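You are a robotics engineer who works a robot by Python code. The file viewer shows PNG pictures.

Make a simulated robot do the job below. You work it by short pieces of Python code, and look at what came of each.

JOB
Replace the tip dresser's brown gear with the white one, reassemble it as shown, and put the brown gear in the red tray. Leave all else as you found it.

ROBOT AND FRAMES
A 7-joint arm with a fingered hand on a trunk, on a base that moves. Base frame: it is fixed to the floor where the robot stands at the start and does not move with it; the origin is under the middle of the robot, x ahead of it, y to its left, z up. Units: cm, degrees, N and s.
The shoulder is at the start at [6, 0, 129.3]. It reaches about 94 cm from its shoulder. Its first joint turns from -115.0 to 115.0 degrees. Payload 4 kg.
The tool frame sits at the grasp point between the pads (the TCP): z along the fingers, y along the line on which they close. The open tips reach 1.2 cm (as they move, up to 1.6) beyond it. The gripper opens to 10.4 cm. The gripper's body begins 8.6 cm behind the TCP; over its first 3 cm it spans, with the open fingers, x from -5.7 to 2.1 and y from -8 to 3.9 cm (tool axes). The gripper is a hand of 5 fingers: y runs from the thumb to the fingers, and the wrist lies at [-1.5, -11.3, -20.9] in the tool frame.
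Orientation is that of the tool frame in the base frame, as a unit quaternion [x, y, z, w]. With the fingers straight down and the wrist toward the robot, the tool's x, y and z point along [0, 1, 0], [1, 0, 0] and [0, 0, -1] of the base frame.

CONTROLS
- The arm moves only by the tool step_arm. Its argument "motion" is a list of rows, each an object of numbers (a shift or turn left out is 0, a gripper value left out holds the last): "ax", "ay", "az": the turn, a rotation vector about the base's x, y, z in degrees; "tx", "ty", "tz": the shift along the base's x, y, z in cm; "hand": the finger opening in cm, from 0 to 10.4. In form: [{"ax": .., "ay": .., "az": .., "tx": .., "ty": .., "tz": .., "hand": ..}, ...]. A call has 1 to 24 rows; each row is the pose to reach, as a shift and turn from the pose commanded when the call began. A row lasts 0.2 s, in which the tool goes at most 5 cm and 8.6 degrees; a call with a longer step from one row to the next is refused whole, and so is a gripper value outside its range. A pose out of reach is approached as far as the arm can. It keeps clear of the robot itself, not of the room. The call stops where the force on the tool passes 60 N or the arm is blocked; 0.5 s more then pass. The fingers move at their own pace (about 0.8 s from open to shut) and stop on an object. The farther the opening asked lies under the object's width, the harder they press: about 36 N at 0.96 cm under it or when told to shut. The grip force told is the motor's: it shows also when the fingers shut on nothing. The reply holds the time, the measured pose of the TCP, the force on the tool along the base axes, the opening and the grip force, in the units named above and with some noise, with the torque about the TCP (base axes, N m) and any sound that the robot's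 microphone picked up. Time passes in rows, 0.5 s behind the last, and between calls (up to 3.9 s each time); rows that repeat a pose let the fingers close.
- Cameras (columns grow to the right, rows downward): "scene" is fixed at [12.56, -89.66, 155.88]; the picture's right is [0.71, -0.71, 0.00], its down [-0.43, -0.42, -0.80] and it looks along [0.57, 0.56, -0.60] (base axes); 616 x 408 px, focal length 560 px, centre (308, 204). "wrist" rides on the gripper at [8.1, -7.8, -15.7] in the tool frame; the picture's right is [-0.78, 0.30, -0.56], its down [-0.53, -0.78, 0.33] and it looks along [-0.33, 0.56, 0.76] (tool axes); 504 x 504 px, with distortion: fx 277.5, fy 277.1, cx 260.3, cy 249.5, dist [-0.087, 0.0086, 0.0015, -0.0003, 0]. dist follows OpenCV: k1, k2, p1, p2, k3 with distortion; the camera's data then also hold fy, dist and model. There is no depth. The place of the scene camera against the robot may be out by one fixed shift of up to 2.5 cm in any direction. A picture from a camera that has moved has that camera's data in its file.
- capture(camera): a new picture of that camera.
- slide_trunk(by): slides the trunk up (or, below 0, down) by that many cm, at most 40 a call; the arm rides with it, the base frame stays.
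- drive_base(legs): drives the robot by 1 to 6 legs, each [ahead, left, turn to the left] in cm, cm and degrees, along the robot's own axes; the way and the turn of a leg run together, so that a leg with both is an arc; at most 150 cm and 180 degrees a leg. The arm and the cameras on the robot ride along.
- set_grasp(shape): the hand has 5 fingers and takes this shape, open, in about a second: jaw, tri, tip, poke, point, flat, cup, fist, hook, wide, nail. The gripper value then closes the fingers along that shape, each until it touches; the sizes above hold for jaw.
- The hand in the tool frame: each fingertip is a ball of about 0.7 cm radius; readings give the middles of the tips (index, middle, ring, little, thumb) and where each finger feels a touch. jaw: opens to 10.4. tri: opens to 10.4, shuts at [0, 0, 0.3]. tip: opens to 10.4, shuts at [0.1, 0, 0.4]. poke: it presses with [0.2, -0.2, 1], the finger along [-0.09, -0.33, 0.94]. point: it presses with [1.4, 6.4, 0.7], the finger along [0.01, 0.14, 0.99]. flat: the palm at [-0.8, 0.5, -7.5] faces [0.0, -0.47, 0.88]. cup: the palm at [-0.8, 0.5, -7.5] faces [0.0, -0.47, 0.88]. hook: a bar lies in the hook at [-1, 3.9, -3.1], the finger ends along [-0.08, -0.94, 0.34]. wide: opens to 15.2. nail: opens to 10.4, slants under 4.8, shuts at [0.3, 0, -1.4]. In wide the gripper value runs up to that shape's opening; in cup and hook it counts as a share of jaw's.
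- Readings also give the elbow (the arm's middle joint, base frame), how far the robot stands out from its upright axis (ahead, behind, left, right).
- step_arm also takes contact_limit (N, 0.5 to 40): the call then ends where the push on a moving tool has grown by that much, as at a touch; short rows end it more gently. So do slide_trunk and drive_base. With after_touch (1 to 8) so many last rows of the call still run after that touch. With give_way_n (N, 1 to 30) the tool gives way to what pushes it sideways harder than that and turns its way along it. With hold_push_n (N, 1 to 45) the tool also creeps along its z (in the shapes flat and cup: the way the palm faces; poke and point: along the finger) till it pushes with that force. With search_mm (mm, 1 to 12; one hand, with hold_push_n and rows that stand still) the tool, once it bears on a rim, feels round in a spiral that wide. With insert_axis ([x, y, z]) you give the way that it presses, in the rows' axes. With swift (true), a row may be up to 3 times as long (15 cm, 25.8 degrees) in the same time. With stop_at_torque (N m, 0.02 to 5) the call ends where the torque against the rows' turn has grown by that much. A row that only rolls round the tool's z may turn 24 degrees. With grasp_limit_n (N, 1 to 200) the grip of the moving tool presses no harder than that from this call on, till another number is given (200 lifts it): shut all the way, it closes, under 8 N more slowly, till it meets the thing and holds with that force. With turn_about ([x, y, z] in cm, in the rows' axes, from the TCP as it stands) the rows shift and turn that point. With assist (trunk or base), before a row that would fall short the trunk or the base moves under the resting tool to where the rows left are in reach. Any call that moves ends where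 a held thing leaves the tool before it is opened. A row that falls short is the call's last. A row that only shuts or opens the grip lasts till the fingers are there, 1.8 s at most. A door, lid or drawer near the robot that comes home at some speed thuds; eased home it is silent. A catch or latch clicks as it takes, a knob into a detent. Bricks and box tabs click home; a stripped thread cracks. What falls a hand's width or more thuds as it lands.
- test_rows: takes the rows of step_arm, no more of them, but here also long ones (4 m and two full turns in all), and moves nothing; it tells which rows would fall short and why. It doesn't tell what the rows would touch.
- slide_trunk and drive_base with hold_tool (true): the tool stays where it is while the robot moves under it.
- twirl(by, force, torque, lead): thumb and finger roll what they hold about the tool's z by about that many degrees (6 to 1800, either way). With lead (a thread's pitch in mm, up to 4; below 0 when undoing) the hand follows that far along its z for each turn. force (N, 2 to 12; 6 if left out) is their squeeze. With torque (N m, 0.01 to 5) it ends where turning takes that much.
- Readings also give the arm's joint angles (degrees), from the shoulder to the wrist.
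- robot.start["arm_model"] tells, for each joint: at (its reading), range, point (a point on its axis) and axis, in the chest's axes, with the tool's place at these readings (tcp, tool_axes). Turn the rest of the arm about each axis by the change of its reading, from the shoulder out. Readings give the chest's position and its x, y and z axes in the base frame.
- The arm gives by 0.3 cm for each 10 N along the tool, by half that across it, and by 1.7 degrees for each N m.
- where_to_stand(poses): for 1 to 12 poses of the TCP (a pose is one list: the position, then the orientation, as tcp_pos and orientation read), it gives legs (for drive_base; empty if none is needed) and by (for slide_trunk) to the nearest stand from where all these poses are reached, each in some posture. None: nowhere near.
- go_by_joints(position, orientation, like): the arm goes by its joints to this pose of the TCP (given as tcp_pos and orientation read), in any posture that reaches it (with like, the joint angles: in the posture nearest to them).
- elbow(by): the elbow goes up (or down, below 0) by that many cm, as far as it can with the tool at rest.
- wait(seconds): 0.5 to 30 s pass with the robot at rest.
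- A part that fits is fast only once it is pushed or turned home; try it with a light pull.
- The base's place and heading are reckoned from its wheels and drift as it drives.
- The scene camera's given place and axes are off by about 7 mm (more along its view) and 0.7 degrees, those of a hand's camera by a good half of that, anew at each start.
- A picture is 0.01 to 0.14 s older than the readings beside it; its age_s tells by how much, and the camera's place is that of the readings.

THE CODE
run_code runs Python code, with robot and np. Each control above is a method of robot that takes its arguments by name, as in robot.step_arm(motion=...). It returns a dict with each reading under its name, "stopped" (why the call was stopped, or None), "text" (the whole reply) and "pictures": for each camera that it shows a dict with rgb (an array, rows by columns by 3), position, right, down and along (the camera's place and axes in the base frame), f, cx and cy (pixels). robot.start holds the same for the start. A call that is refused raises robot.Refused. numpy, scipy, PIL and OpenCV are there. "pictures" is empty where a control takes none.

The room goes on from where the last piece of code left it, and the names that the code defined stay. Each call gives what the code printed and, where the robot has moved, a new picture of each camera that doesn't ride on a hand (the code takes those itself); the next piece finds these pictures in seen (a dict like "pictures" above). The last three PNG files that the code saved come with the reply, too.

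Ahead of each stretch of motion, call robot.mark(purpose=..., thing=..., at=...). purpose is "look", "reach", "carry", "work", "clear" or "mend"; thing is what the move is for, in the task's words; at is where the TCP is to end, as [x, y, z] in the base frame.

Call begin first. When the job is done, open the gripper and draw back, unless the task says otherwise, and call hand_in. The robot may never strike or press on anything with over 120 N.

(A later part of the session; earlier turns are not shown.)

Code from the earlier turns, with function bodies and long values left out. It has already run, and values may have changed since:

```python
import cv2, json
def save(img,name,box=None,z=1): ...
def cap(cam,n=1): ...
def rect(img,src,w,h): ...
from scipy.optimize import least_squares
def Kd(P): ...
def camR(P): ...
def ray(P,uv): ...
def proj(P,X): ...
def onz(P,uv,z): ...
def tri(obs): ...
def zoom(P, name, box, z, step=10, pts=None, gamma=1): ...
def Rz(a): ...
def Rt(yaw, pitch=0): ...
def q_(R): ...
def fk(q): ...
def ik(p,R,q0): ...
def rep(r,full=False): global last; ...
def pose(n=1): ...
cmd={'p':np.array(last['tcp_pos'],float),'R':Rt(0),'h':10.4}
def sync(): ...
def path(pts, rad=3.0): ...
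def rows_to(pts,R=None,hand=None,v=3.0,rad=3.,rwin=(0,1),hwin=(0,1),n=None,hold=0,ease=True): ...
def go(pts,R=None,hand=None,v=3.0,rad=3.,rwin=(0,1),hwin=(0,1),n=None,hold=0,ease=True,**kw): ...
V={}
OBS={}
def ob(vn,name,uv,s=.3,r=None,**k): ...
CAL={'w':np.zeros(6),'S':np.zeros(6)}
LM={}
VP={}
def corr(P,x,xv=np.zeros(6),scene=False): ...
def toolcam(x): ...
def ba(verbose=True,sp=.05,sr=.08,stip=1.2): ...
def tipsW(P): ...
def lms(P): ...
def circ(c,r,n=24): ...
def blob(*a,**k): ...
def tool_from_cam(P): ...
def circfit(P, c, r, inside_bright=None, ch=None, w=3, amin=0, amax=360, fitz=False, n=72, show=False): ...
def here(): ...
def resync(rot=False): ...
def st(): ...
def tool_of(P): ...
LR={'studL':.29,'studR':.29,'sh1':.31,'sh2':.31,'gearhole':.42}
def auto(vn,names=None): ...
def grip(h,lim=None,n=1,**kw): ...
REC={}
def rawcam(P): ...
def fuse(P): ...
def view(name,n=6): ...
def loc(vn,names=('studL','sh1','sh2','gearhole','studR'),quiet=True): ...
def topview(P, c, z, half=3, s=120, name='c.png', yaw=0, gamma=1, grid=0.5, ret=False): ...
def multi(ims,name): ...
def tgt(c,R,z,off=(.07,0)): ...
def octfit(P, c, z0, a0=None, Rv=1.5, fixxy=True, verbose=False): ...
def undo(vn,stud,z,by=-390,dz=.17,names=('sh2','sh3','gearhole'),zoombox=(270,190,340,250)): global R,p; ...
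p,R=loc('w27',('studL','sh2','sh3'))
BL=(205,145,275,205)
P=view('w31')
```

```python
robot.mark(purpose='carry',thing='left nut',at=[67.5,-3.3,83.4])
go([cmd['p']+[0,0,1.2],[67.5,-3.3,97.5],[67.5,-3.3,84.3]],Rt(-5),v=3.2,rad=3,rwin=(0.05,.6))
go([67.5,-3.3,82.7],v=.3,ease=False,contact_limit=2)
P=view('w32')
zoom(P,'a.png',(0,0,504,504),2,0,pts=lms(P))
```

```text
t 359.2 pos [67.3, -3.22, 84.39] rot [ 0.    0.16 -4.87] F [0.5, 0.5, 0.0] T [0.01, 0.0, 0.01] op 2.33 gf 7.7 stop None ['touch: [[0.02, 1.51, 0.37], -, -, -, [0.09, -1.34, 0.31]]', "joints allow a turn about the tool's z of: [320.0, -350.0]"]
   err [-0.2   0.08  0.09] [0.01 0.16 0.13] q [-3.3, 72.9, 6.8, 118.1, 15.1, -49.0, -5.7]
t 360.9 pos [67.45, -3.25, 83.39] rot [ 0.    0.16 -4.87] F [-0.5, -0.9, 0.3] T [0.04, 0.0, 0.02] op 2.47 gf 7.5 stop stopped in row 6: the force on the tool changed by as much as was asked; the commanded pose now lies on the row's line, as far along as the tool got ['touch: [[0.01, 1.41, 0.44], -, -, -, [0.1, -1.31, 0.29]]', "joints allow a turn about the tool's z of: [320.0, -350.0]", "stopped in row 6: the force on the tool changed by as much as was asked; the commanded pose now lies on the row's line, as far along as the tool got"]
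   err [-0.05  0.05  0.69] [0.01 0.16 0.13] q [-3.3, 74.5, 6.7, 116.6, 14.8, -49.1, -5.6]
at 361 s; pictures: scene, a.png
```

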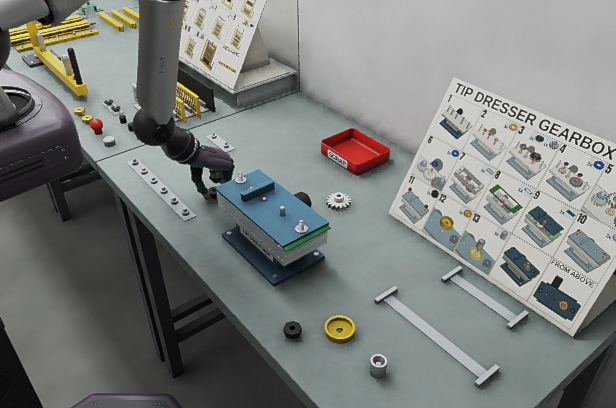

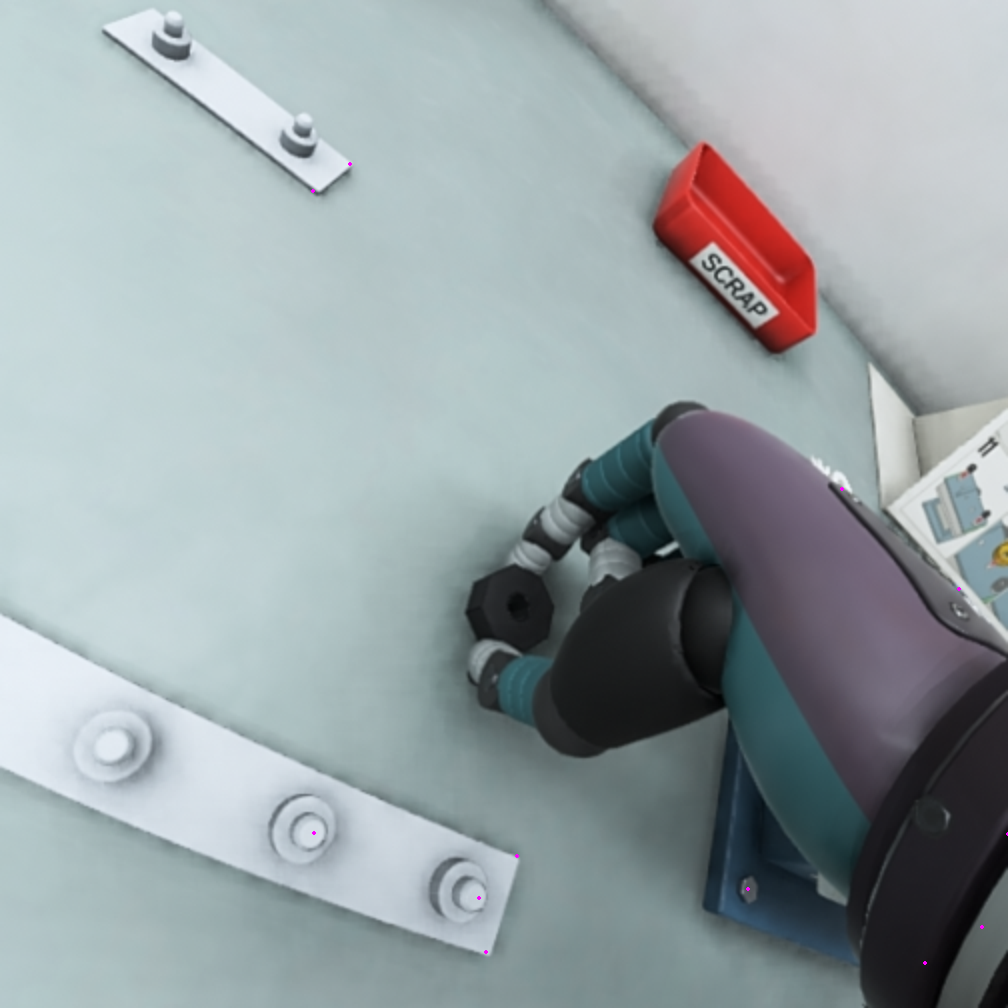

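```python
P=V['w32']
zoom(P,'a.png',(120,380,270,490),9,10,pts=lms(P),gamma=2)
zoom(P,'b.png',(20,340,100,410),12,10,pts=lms(P),gamma=2)
loc('w24',('sh2','sh3','gearhole'));loc('w31',('sh3','boltNL','boltNR'))
ims=[]
for v,n in [('w24','studR'),('w26','studR'),('w31','studL')]:
    for z in (92.9,93.05,93.2): print(v,circfit(V[v],[*LM[n][:2],z],1.15,True,w=2.5,amin={'w24':20,'w26':0,'w31':60}[v],amax={'w24':200,'w26':360,'w31':240}[v]))
    ims.append(topview(V[v],LM[n],93.05,2.2,100,ret=True))
multi(ims,'c.png'); print(LM['studR'],LM['studL'])
```

```text
loc w24 [ 63.8  -34.53  96.75] n 3 dx [-0.02  0.02  0.01 -0.01 -0.01 -0.02] res 0.2
   loc w31 [ 66.01 -15.39  96.75] n 1 dx [-0.04 -0.11  0.01  0.08 -0.03  0.02] res 0.7
w24 (array([ 63.96, -34.53,  92.9 ]), 1.081, 0.008, 72)
w24 (array([ 63.92, -34.45,  93.05]), 1.074, 0.008, 72)
w24 (array([ 63.88, -34.38,  93.2 ]), 1.065, 0.008, 72)
w26 (array([ 63.99, -34.63,  92.9 ]), 1.099, 0.013, 57)
w26 (array([ 63.93, -34.44,  93.05]), 1.09, 0.013, 57)
w26 (array([ 63.87, -34.25,  93.2 ]), 1.081, 0.012, 57)
w31 (array([ 66.16, -15.43,  92.9 ]), 1.101, 0.001, 72)
w31 (array([ 66.09, -15.4 ,  93.05]), 1.093, 0.001, 72)
w31 (array([ 66.  , -15.36,  93.2 ]), 1.084, 0.001, 72)
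[ 63.89 -34.46  94.7 ] [ 66.   -15.38  94.61]
at 361 s; pictures: a.png, b.png, c.png
```

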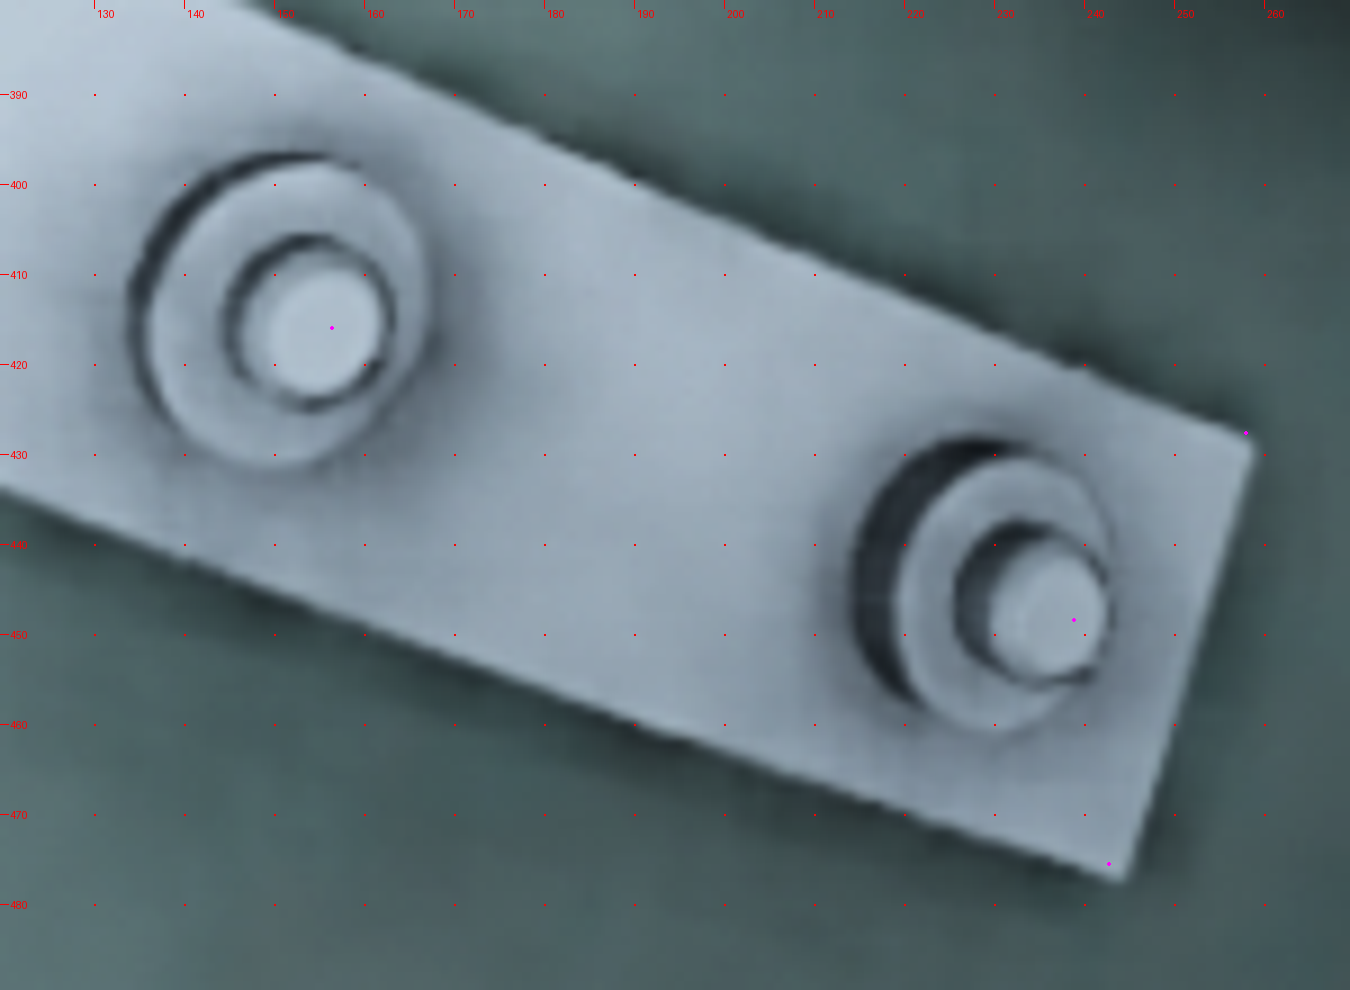

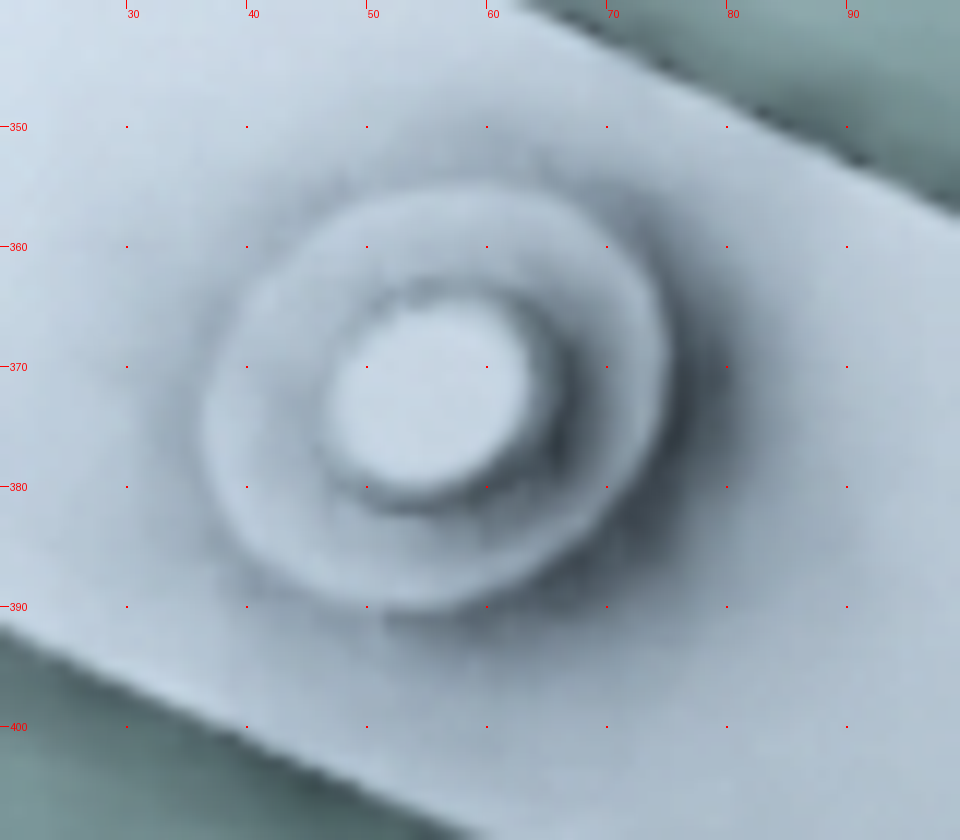

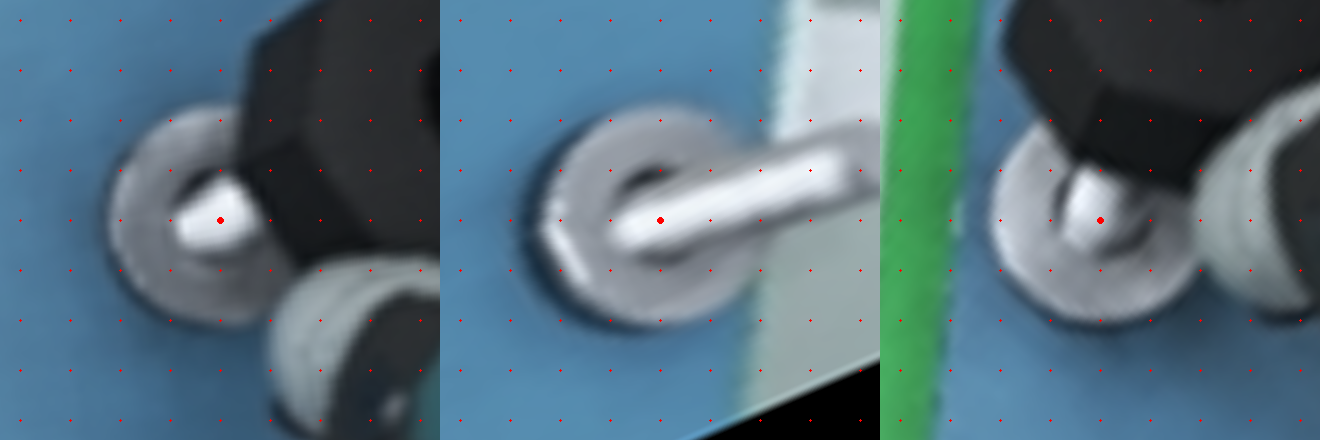

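```python
for n_,uv,s_ in [('p1',(236.7,447.9),.5),('p2',(155.3,416.2),.5),('p3',(55.2,372),.5),('stripNR',(244.7,477.8),.5),('stripFR',(259.3,428.5),.5),('boltNL',(374.3,444.2),.7),('qNR',(159.3,96.3),.7),('qFR',(176,83),.7)]: ob('w32',n_,uv,s_)
ob('S','p3',(162.9,186.8),.6)
ba(False,sp=.05,sr=.08);print({k:LM[k] for k in ('p1','p2','p3','stripNR','studL','studR')})
for n in ('p1','p2','p3'):
    for z in (82.9,83.1): print(n,circfit(V['w32'],[*LM[n][:2],z],.8,True,w=2))
REC['nutL_park']=(np.array([67.5,-3.3,83.39]),Rt(-5))
cmd['p']=np.array([67.5,-3.3,83.42])
robot.mark(purpose='clear',thing='left nut',at=[67.5,-3.3,98])
grip(4.0)
go([[67.5,-3.3,97.5],[66.7,-9,99]],v=3.8,rad=3)
robot.mark(purpose='reach',thing='left washer',at=[66,-15.4,92.8])
rep(robot.set_grasp(shape='nail'))
go([[66.0,-15.38,99],[66.0,-15.38,96.5]],Rt(-6.5),hand=3.2,v=2.5,hold=2)
P=view('w33'); p,R=loc('w33',('studL','boltNL','boltNR','sh2','sh3')); print(P['tips'])
zoom(P,'a.png',(0,0,504,504),2,0,pts=lms(P))
zoom(P,'b.png',(190,250,320,370),9,10,pts=np.r_[proj(toolcam(CAL['w']),P['tips']),lms(P)])
S=cap('scene',6); zoom(S,'c.png',(200,120,290,200),12)
```

```text
cam [ 0.02  0.3  -0.05  0.03  0.04 -0.05] [0.04 0.05 0.07 0.11 0.1  0.08] scene [ 0.09  0.58 -1.53 -0.36 -0.19 -0.6 ] cost 34.929689912386365 484
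({'w1': {}, 'w11': {}, 'w12': {}, 'w14': {}, 'w17': {}, 'w18': {}, 'w19': {}, 'w2': {}, 'w20': {}, 'w21': {}, 'w22': {}, 'w23': {}, 'w24': {}, 'w26': {}, 'w27': {}, 'w28': {}, 'w29': {}, 'w3': {}, 'w30': {}, 'w31': {}, 'w32': {}, 'w4': {}, 'w5': {}, 'w6': {}, 'w7': {}, 'w8': {}, 'w9': {}, 'S': {}}, [array([1.11, 0.7 ]), array([-0.75, -0.2 ]), array([0.07, 0.49]), array([-0.68,  0.19]), array([-0.68,  0.3 ]), array([0.54, 0.45]), array([ 0.67, -0.34]), array([ 0.12, -1.03])])
{'p1': array([59.17, -4.12, 83.57]), 'p2': array([59.71,  0.86, 83.54]), 'p3': array([60.27,  5.89, 83.51]), 'stripNR': array([57.58, -5.94, 82.28]), 'studL': array([ 65.99, -15.35,  94.64]), 'studR': array([ 63.88, -34.44,  94.73])}
p1 (array([59.16, -4.12, 82.9 ]), 0.775, 0.006, 66)
p1 (array([59.18, -4.01, 83.1 ]), 0.765, 0.007, 66)
p2 (array([59.72,  0.88, 82.9 ]), 0.782, 0.005, 72)
p2 (array([59.73,  0.93, 83.1 ]), 0.772, 0.005, 72)
p3 (array([60.25,  5.86, 82.9 ]), 0.778, 0.009, 72)
p3 (array([60.26,  5.85, 83.1 ]), 0.769, 0.008, 72)
t 362.4 pos [67.45, -3.25, 83.39] rot [ 0.    0.16 -4.87] F [0.6, -0.6, -0.5] T [0.02, -0.03, 0.01] op 4.04 gf 0.1 stop None ['mean force: [0.07, 0.04, 0.31]', "joints allow a turn about the tool's z of: [320.0, -350.0]"]
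   tips [[0.09, 2.7, 0.35], [0.02, -2.83, 0.28]]
t 364.4 pos [66.65, -9.03, 98.95] rot [ 0.08  0.24 -4.87] F [0.5, 0.4, 0.5] T [-0.01, 0.0, 0.01] op 4.04 gf 0.1 stop None ["joints allow a turn about the tool's z of: [340.0, -40.0]"]
   err [-0.05 -0.03 -0.05] [0.09 0.24 0.13] q [7.0, 42.9, 5.7, 133.8, 7.8, -33.8, -7.1]
t 365.4 pos [66.66, -9.04, 98.96] rot [ 0.    0.16 -4.87] F [0.2, -0.4, -0.4] T [0.01, -0.03, 0.0] op 9.7 gf 0.1 stop None []
t 367.4 pos [65.83, -15.44, 96.48] rot [-0.08  0.24 -6.32] F [0.3, -1.2, 0.1] T [-0.01, -0.01, -0.01] op 3.31 gf 0.1 stop None ['mean force: [0.24, -0.05, 0.2]', "joints allow a turn about the tool's z of: [350.0, -40.0]"]
   err [-0.17 -0.06 -0.02] [-0.07  0.25  0.18] q [19.5, 48.4, 4.4, 132.0, -5.8, -36.7, -5.6]
   loc w33 [ 65.37 -15.48  96.4 ] n 1 dx [-0.45  0.07 -0.06 -0.12 -0.14  0.11] res 1.2
[[ 0.18  2.3  -1.38]
 [-0.99 -0.43 -4.62]
 [-2.49 -0.72 -5.52]
 [-3.59 -0.81 -6.09]
 [ 0.19 -2.47 -1.66]]
at 367 s; pictures: scene, a.png, b.png, c.png
```

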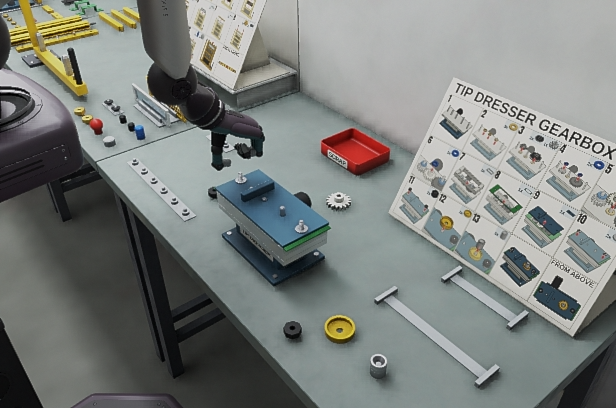

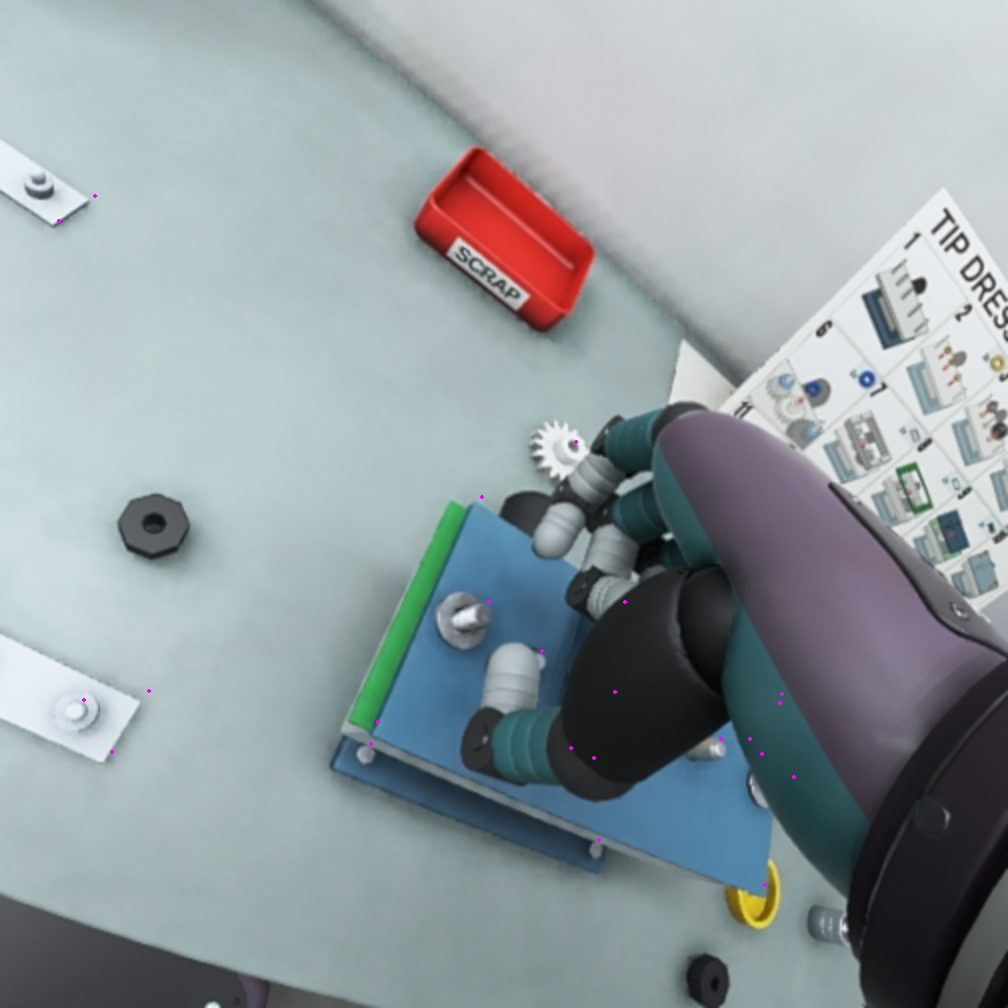

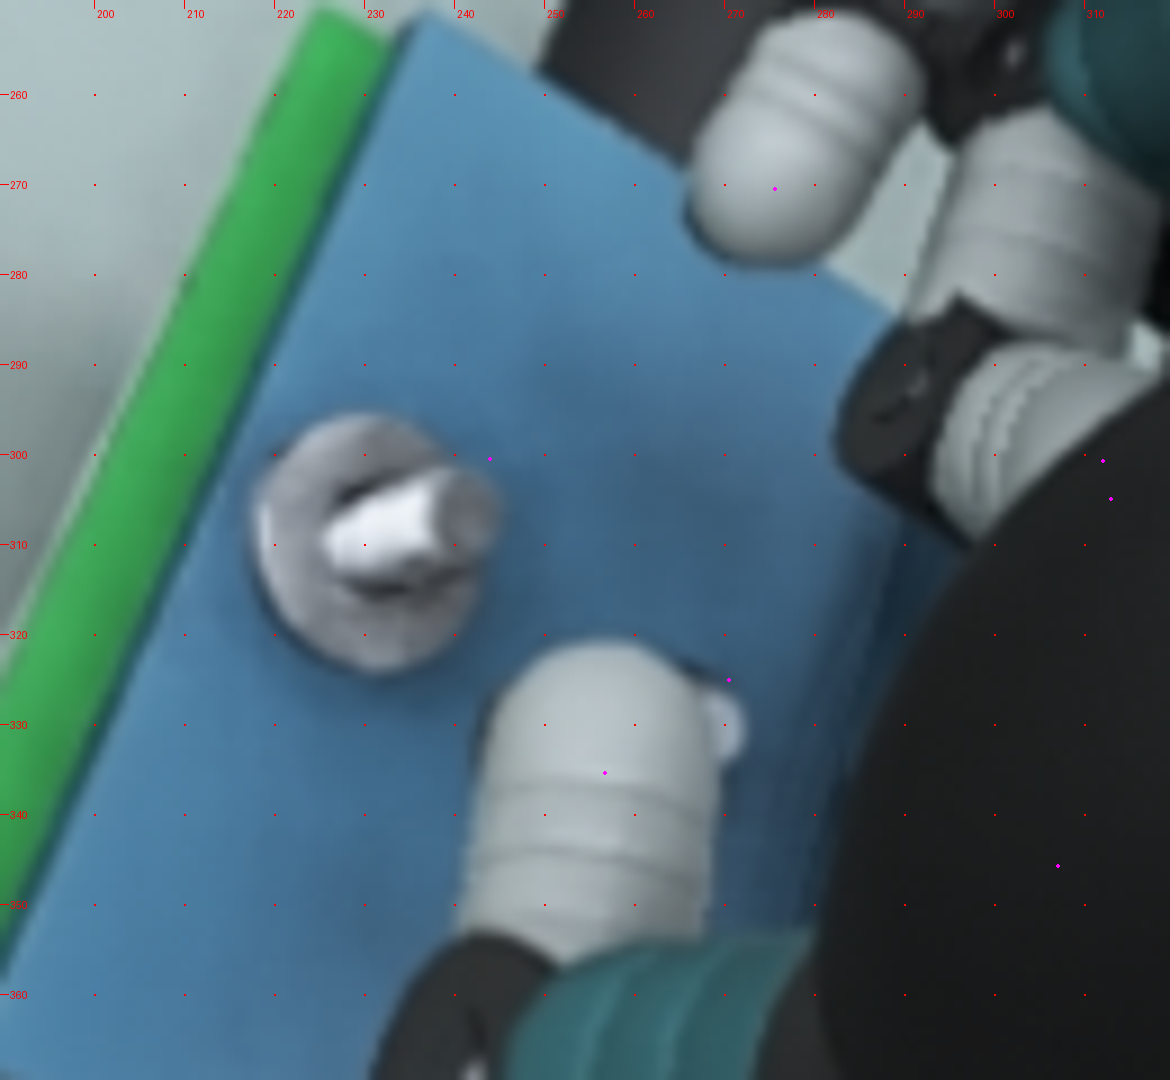

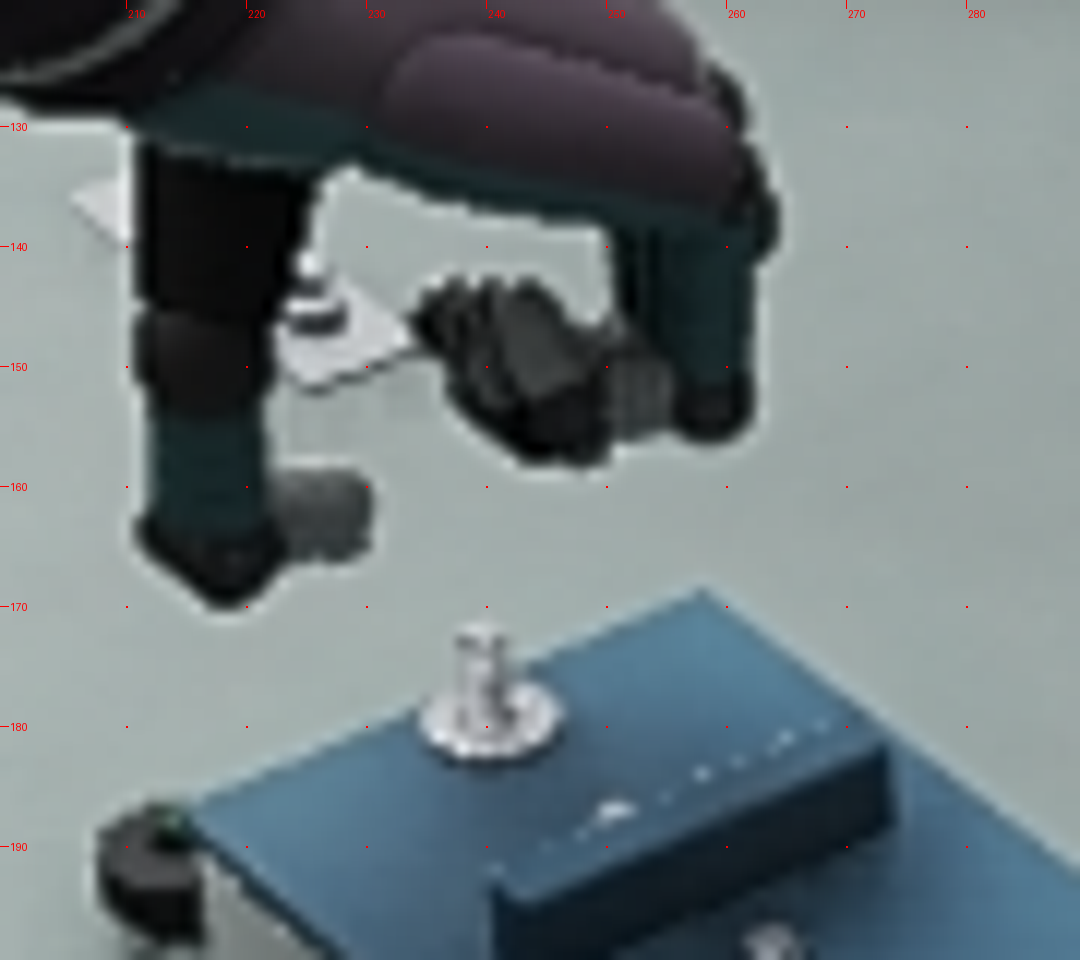

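```python
for k in [k for k in OBS if k[0]=='w33']: OBS.pop(k)
VP.pop('w33',None); V['w33'].update(corr(V['w33'],CAL['w']))
def patch(P,X,half,s=40):
    g=np.arange(-int(half*s),int(half*s)+1)/s; A,B=np.meshgrid(g,g,indexing='ij')
    uv=proj(P,np.c_[A.ravel()+X[0],B.ravel()+X[1],0*A.ravel()+X[2]]).reshape(len(g),len(g),2).astype(np.float32)
    if uv.min()<0 or uv.max()>503: return None
    return cv2.remap(P['fl'].astype(np.float32),uv[...,0],uv[...,1],cv2.INTER_CUBIC)
REF={'boltNL':('w26',.75),'boltNR':('w26',.75),'gearhole':('w3',.9),'covFR':('w17',.8),'covFL':('w11',.8),'covNL':('w26',.6),'stripNR':('w32',1.),'stripFR':('w32',1.),'qNR':('w32',1.2),'qFR':('w32',1.2),'sh2':('w17',.6),'sh1':('w3',.6),'sh3':('w17',.42)}
def tmatch(vn,n,search=.3,thr=.8,s=40):
    rv,h=REF[n]; T=patch(V[rv],LM[n],h,s); I=patch(V[vn],LM[n],h+search,s)
    if T is None or I is None: return None
    m=cv2.matchTemplate(I,T,cv2.TM_CCOEFF_NORMED); k=np.unravel_index(m.argmax(),m.shape)
    if m.max()<thr or min(k)==0 or max(k)==m.shape[0]-1: return (None,round(float(m.max()),2))
    d=(np.array(k)-(m.shape[0]-1)/2)/s
    return proj(V[vn],LM[n]+[d[0],d[1],0])[0],round(float(m.max()),2),d
def loc(vn,names=None,blobs=(),verbose=False):
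    import io,contextlib
    P=V[vn]; P.update(corr(P,CAL['w']))
    for n in (REF if names is None else names):
        if n in LM and n in REF and REF[n][0]!=vn:
            t=tmatch(vn,n)
            if verbose: print('    ',n,t)
            if t is not None and t[0] is not None: OBS[(vn,n)]=(t[0],.5)
    if blobs:
        with contextlib.redirect_stdout(io.StringIO()): auto(vn,blobs)
    for it in range(3):
        ks=[(v,n) for v,n in OBS if v==vn and n in LM]
        def f(x):
            Q=corr(P,CAL['w'],x)
            return np.r_[x/np.r_[[.06]*3,[.08]*3],np.concatenate([(proj(Q,LM[k[1]])[0]-OBS[k][0])/OBS[k][1] for k in ks]+[[]])]
        r=least_squares(f,np.zeros(6),loss='cauchy',f_scale=2.5); e=np.abs(r.fun[6:]).reshape(-1,2).max(1) if ks else np.zeros(1)
        if e.max()>3.5: OBS.pop(ks[e.argmax()])
        else: break
    VP[vn]=r.x; P.update(corr(P,CAL['w'],r.x)); p,R=tool_of(P)
    print('   loc',vn,p,[k[1] for k in ks],'dx',r.x,'res',e.max().round(1)); return p,R
p,R=loc('w33',verbose=True)
c=circfit(V['w33'],[*LM['studL'][:2],93.05],1.09,True,w=2.5,amin=-30,amax=210);print(c,R.T@(c[0]-p),R.T@(LM['studL']-p))
zoom(V['w33'],'a.png',(0,0,504,504),2,0,pts=lms(V['w33']))
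```

```text
boltNL (None, 0.64)
     boltNR (None, 0.38)
     gearhole (array([286.09, 222.72]), 0.97, array([ 0.15, -0.03]))
     covFR (None, 0.44)
     covFL (array([236.27, 250.41]), 0.91, array([0.12, 0.2 ]))
     covNL (None, 0.61)
     stripNR (array([ 50.63, 381.13]), 0.94, array([0., 0.]))
     stripFR (array([ 69.72, 350.25]), 0.92, array([0., 0.]))
     qNR (array([ 26.29, 112.28]), 0.94, array([ 0.1 , -0.05]))
     qFR (array([44.63, 99.82]), 0.97, array([ 0.1 , -0.05]))
     sh2 (None, 0.2)
     sh1 (None, 0.42)
     sh3 (None, 0.78)
   loc w33 [ 65.87 -15.56  96.47] ['gearhole', 'stripNR', 'stripFR', 'qNR', 'qFR'] dx [-0.01  0.   -0.02 -0.01 -0.02 -0.06] res 1.5
(array([ 66.04, -15.35,  93.05]), 1.091, 0.008, 61) [0.23 0.17 3.42] [0.22 0.11 1.82]
at 367 s; pictures: a.png
```

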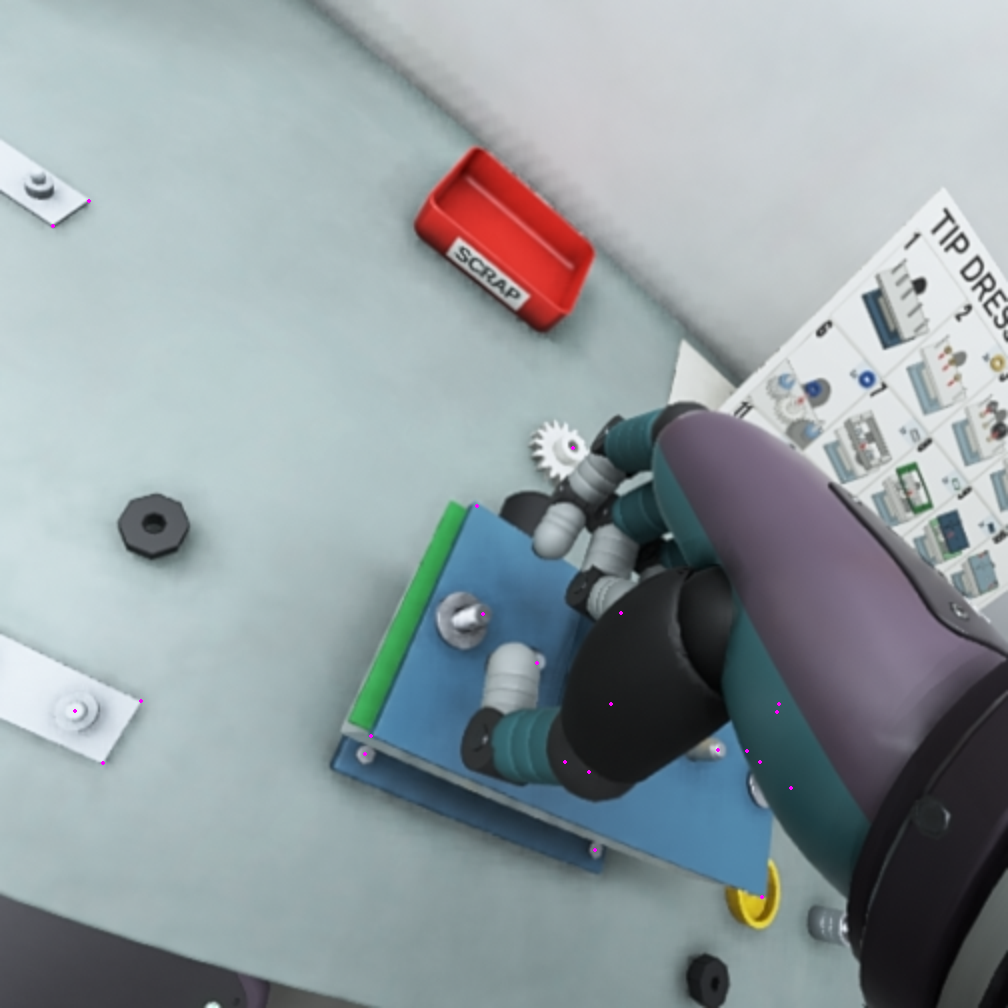

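```python
cmd['p']=p.copy()
NO=(.22,-.05)
go(tgt([66.02,-15.35],cmd['R'],92.55,NO),v=1.0,contact_limit=2.5)
P=view('w34'); p,R=loc('w34')
c=circfit(P,[*LM['studL'][:2],93.05],1.09,True,w=2.5,amin=0,amax=200);print(c,R.T@(c[0]-p),R.T@(LM['studL']-p),P['tips'][[0,4]])
zoom(P,'b.png',(200,240,330,360),9,10,pts=np.r_[proj(toolcam(CAL['w']),P['tips']),lms(P)])
S=cap('scene',6); zoom(S,'c.png',(200,135,290,215),12)
```

```text
t 369.6 pos [66.04, -15.41, 92.54] rot [-0.08  0.24 -6.32] F [0.2, 0.5, -0.2] T [0.01, 0.0, -0.01] op 3.32 gf 0.1 stop None ["joints allow a turn about the tool's z of: [340.0, -330.0]"]
   err [-0.    0.16 -0.01] [-0.07  0.25  0.18] q [18.7, 56.8, 3.8, 128.2, -5.4, -41.3, -6.2]
   loc w34 [ 66.22 -15.46  92.52] ['stripNR', 'stripFR', 'qFR'] dx [ 0.08 -0.04 -0.    0.03  0.05 -0.07] res 1.0
(array([ 66.  , -15.31,  93.05]), 1.065, 0.007, 61) [ 0.13 -0.23 -0.53] [ 0.09 -0.25 -2.13] [[ 0.18  2.3  -1.38]
 [ 0.19 -2.47 -1.66]]
at 370 s; pictures: scene, b.png, c.png
```

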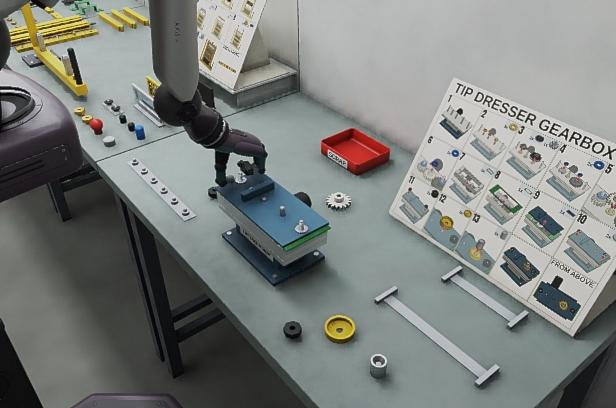

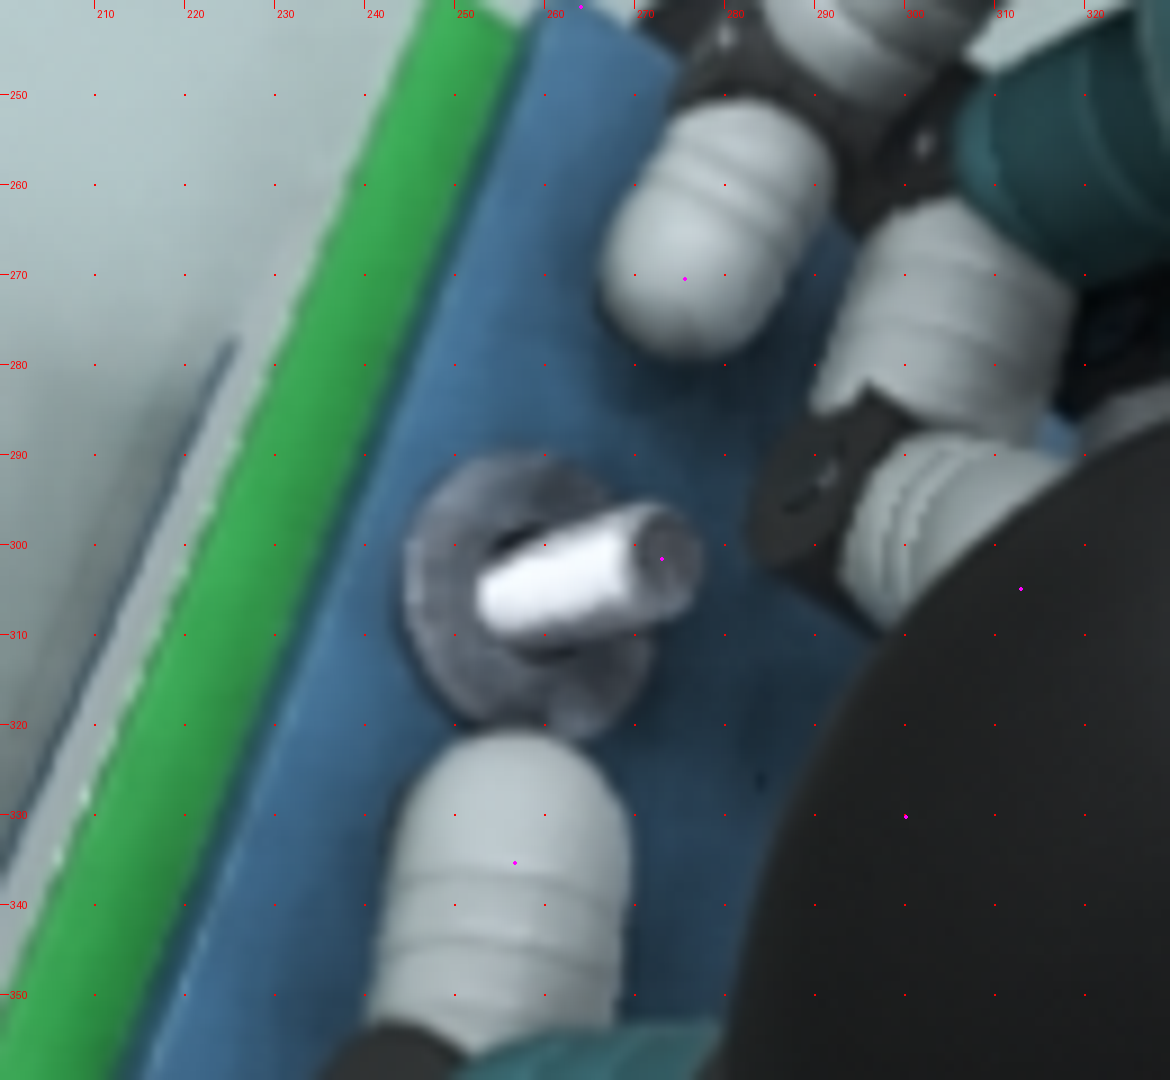

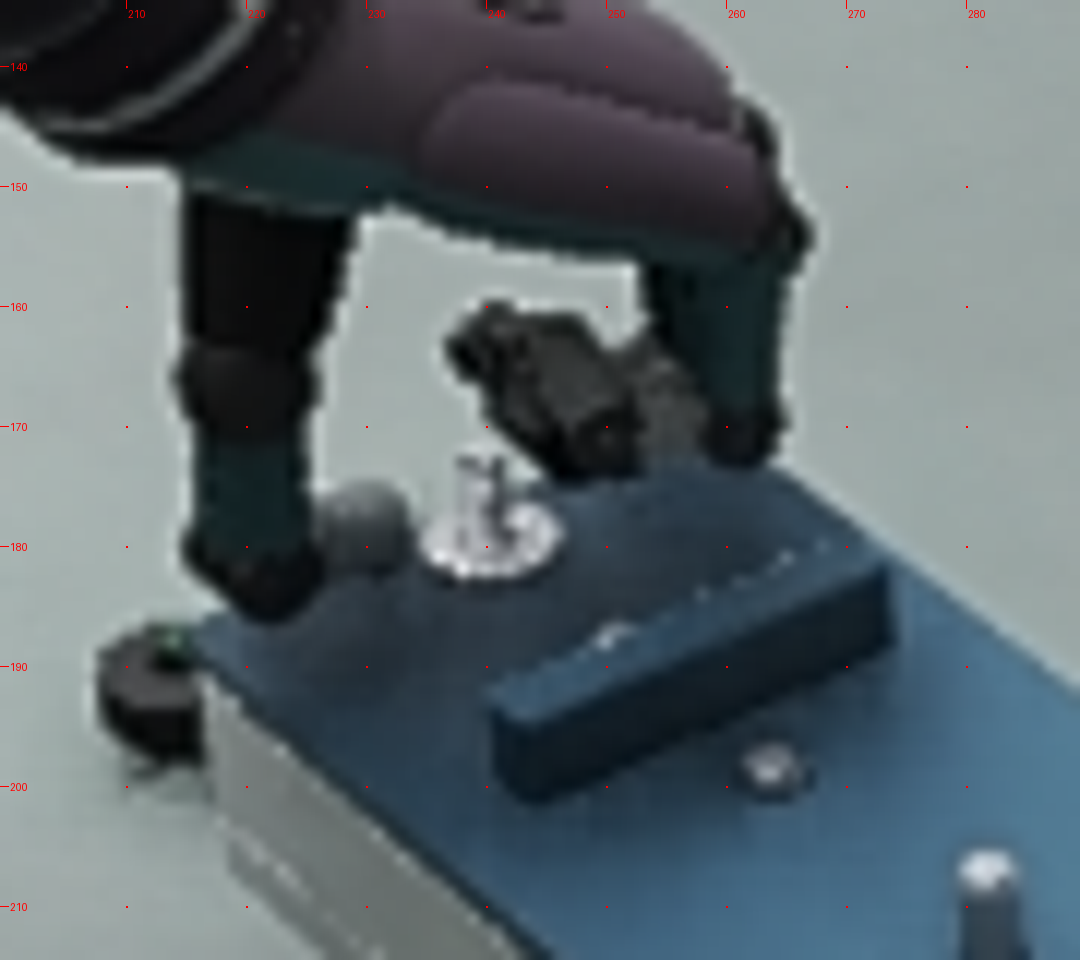

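```python
d=R@np.array([-.08,-.15,0])
r=rep(robot.step_arm(motion=[dict(tx=d[0],ty=d[1],tz=-.15)]*1+[dict(tx=d[0],ty=d[1],tz=-.3-.15*i) for i in range(6)],contact_limit=2.5))
r=rep(robot.step_arm(motion=[dict(hand=0)]*2,grasp_limit_n=5,hold_push_n=3)); print(r['fingertips'])
P=view('w35'); p,R=loc('w35')
zoom(P,'b.png',(200,240,330,360),9,10,pts=np.r_[proj(toolcam(CAL['w']),P['tips']),lms(P)])
S=cap('scene',6); zoom(S,'c.png',(200,135,290,215),12)
```

```text
t 371.4 pos [66.01, -15.65, 92.08] rot [-0.08  0.08 -6.32] F [0.3, 0.4, 3.3] T [0.01, -0.1, 0.04] op 3.23 gf 0.0 stop stopped in row 6: the force on the tool changed by as much as was asked; the commanded pose now lies on the row's line, as far along as the tool got ['touch: [[0.66, 1.9, -0.54], -, -, -, -]', "joints allow a turn about the tool's z of: [340.0, -330.0]", "stopped in row 6: the force on the tool changed by as much as was asked; the commanded pose now lies on the row's line, as far along as the tool got"]
t 373.6 pos [66.0, -15.66, 92.08] rot [-0.08  0.24 -6.32] F [0.9, -1.0, 3.9] T [0.03, 0.05, -0.07] op 1.23 gf 4.5 stop None ['mean force: [0.61, -0.89, 3.66]', 'touch: [[0.05, 0.93, -0.75], -, -, -, [0.26, -1.04, -0.92]]', "joints allow a turn about the tool's z of: [340.0, -330.0]"]
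[[0.25, 1.33, -1.39], [-0.9, -0.34, -5.59], [-2.39, -0.53, -6.41], [-3.57, -0.69, -6.78], [0.3, -1.38, -1.59]]
   loc w35 [ 66.03 -15.57  92.07] ['gearhole', 'stripNR', 'stripFR', 'qFR'] dx [ 0.    0.06  0.02 -0.07  0.02 -0.01] res 2.2
at 374 s; pictures: scene, b.png, c.png
```

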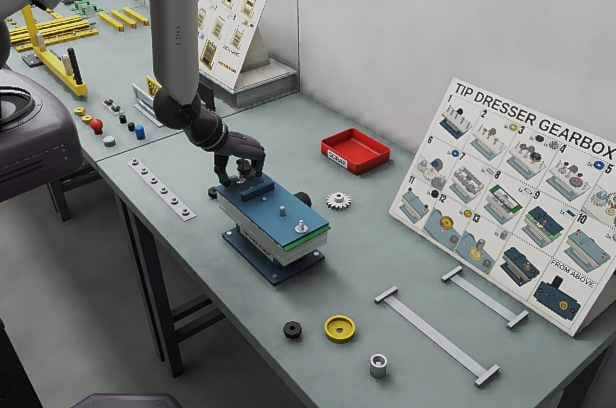

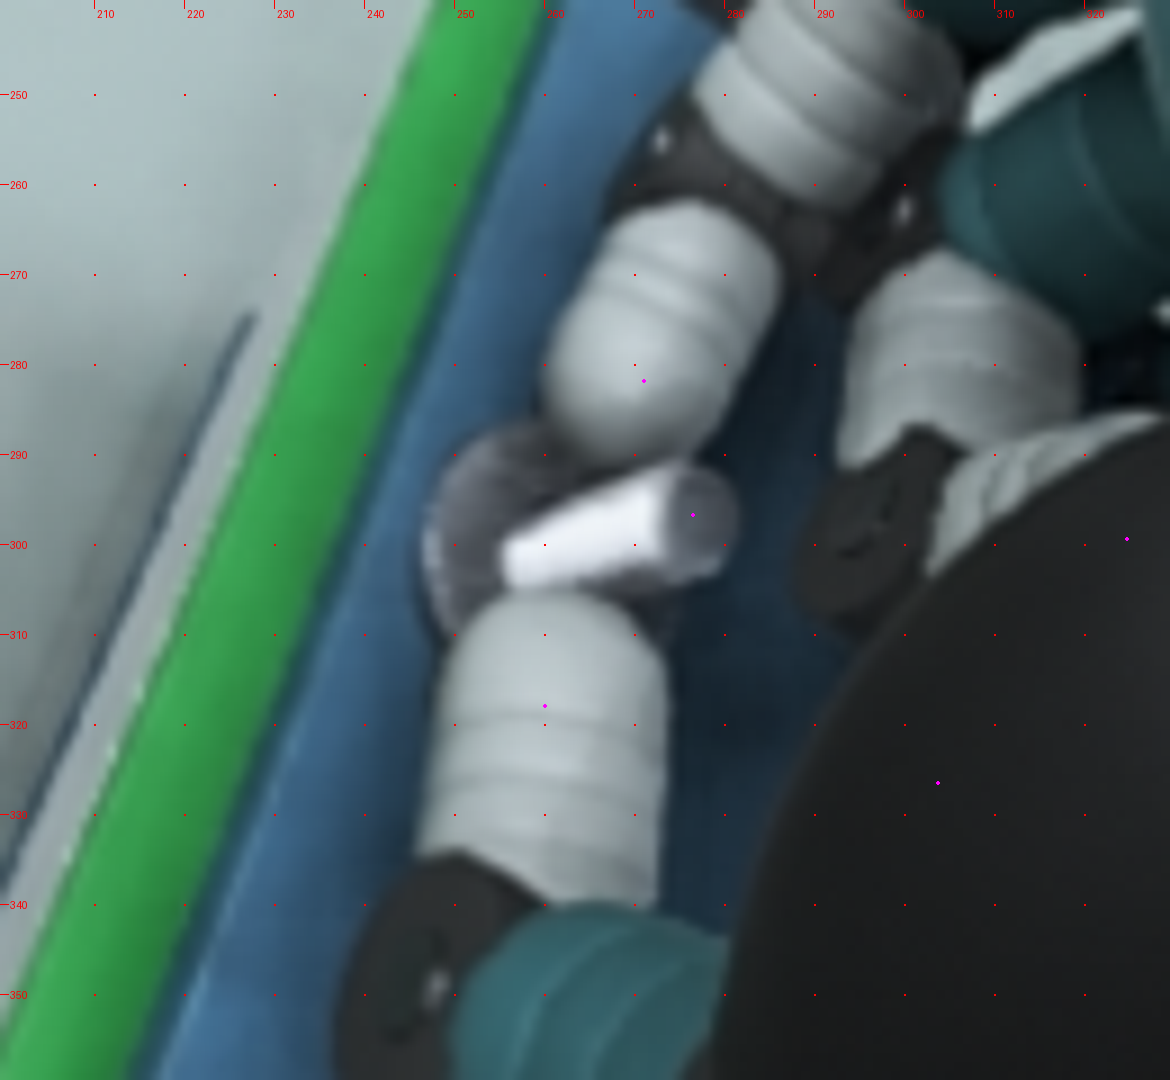

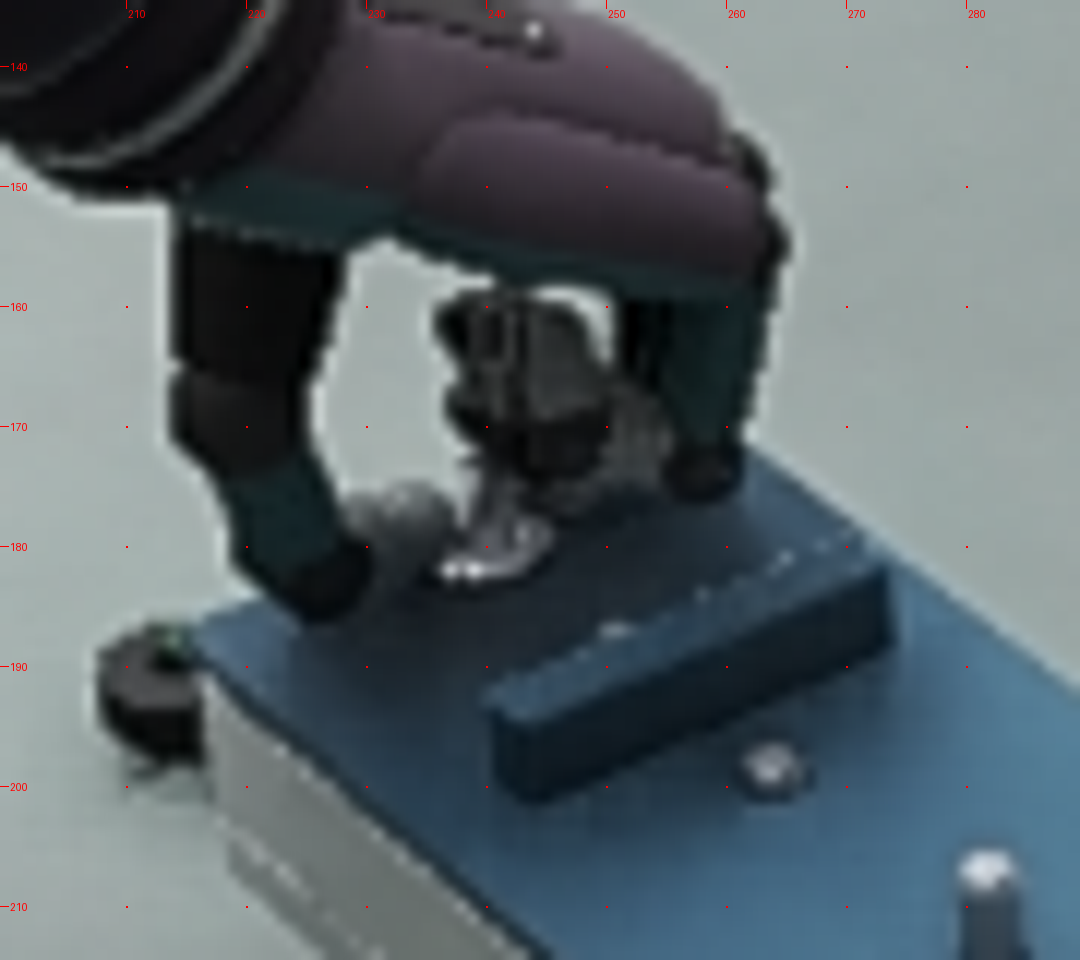

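```python
cmd['p']=p.copy(); REC['washL_pick']=(p.copy(),cmd['R'].copy())
robot.mark(purpose='carry',thing='left washer',at=[66,-15.55,95])
go(p+[0,0,3.0],v=.8,ease=True)
P=view('w36'); p,R=loc('w36'); print(P['tips'][[0,4]])
zoom(P,'b.png',(200,240,330,360),9,10,pts=np.r_[proj(toolcam(CAL['w']),P['tips']),lms(P)])
S=cap('scene',6); zoom(S,'c.png',(200,135,290,215),12)
```

```text
t 374.7 pos [66.1, -15.39, 92.71] rot [-0.08  0.24 -6.32] F [2.8, 1.0, 2.1] T [0.03, 0.0, -0.04] op 0.6 gf 4.6 stop stopped in row 4: the held thing left the tool; the commanded pose is now the measured one ['touch: [[0.11, 0.3, -0.96], -, -, -, [0.04, -0.41, -1.51]]', "joints allow a turn about the tool's z of: [340.0, -330.0]", 'stopped in row 4: the held thing left the tool; the commanded pose is now the measured one']
   err [ 0.07  0.18 -2.36] [-0.07  0.25  0.18] q [18.8, 56.6, 3.8, 128.6, -5.6, -41.6, -6.1]
   loc w36 [ 66.08 -15.48  92.64] ['gearhole', 'stripNR', 'stripFR', 'qFR'] dx [ 0.   -0.06 -0.01  0.02 -0.01  0.  ] res 1.9
[[ 0.4   0.8  -1.42]
 [ 0.36 -1.03 -1.53]]
at 375 s; pictures: scene, b.png, c.png
```

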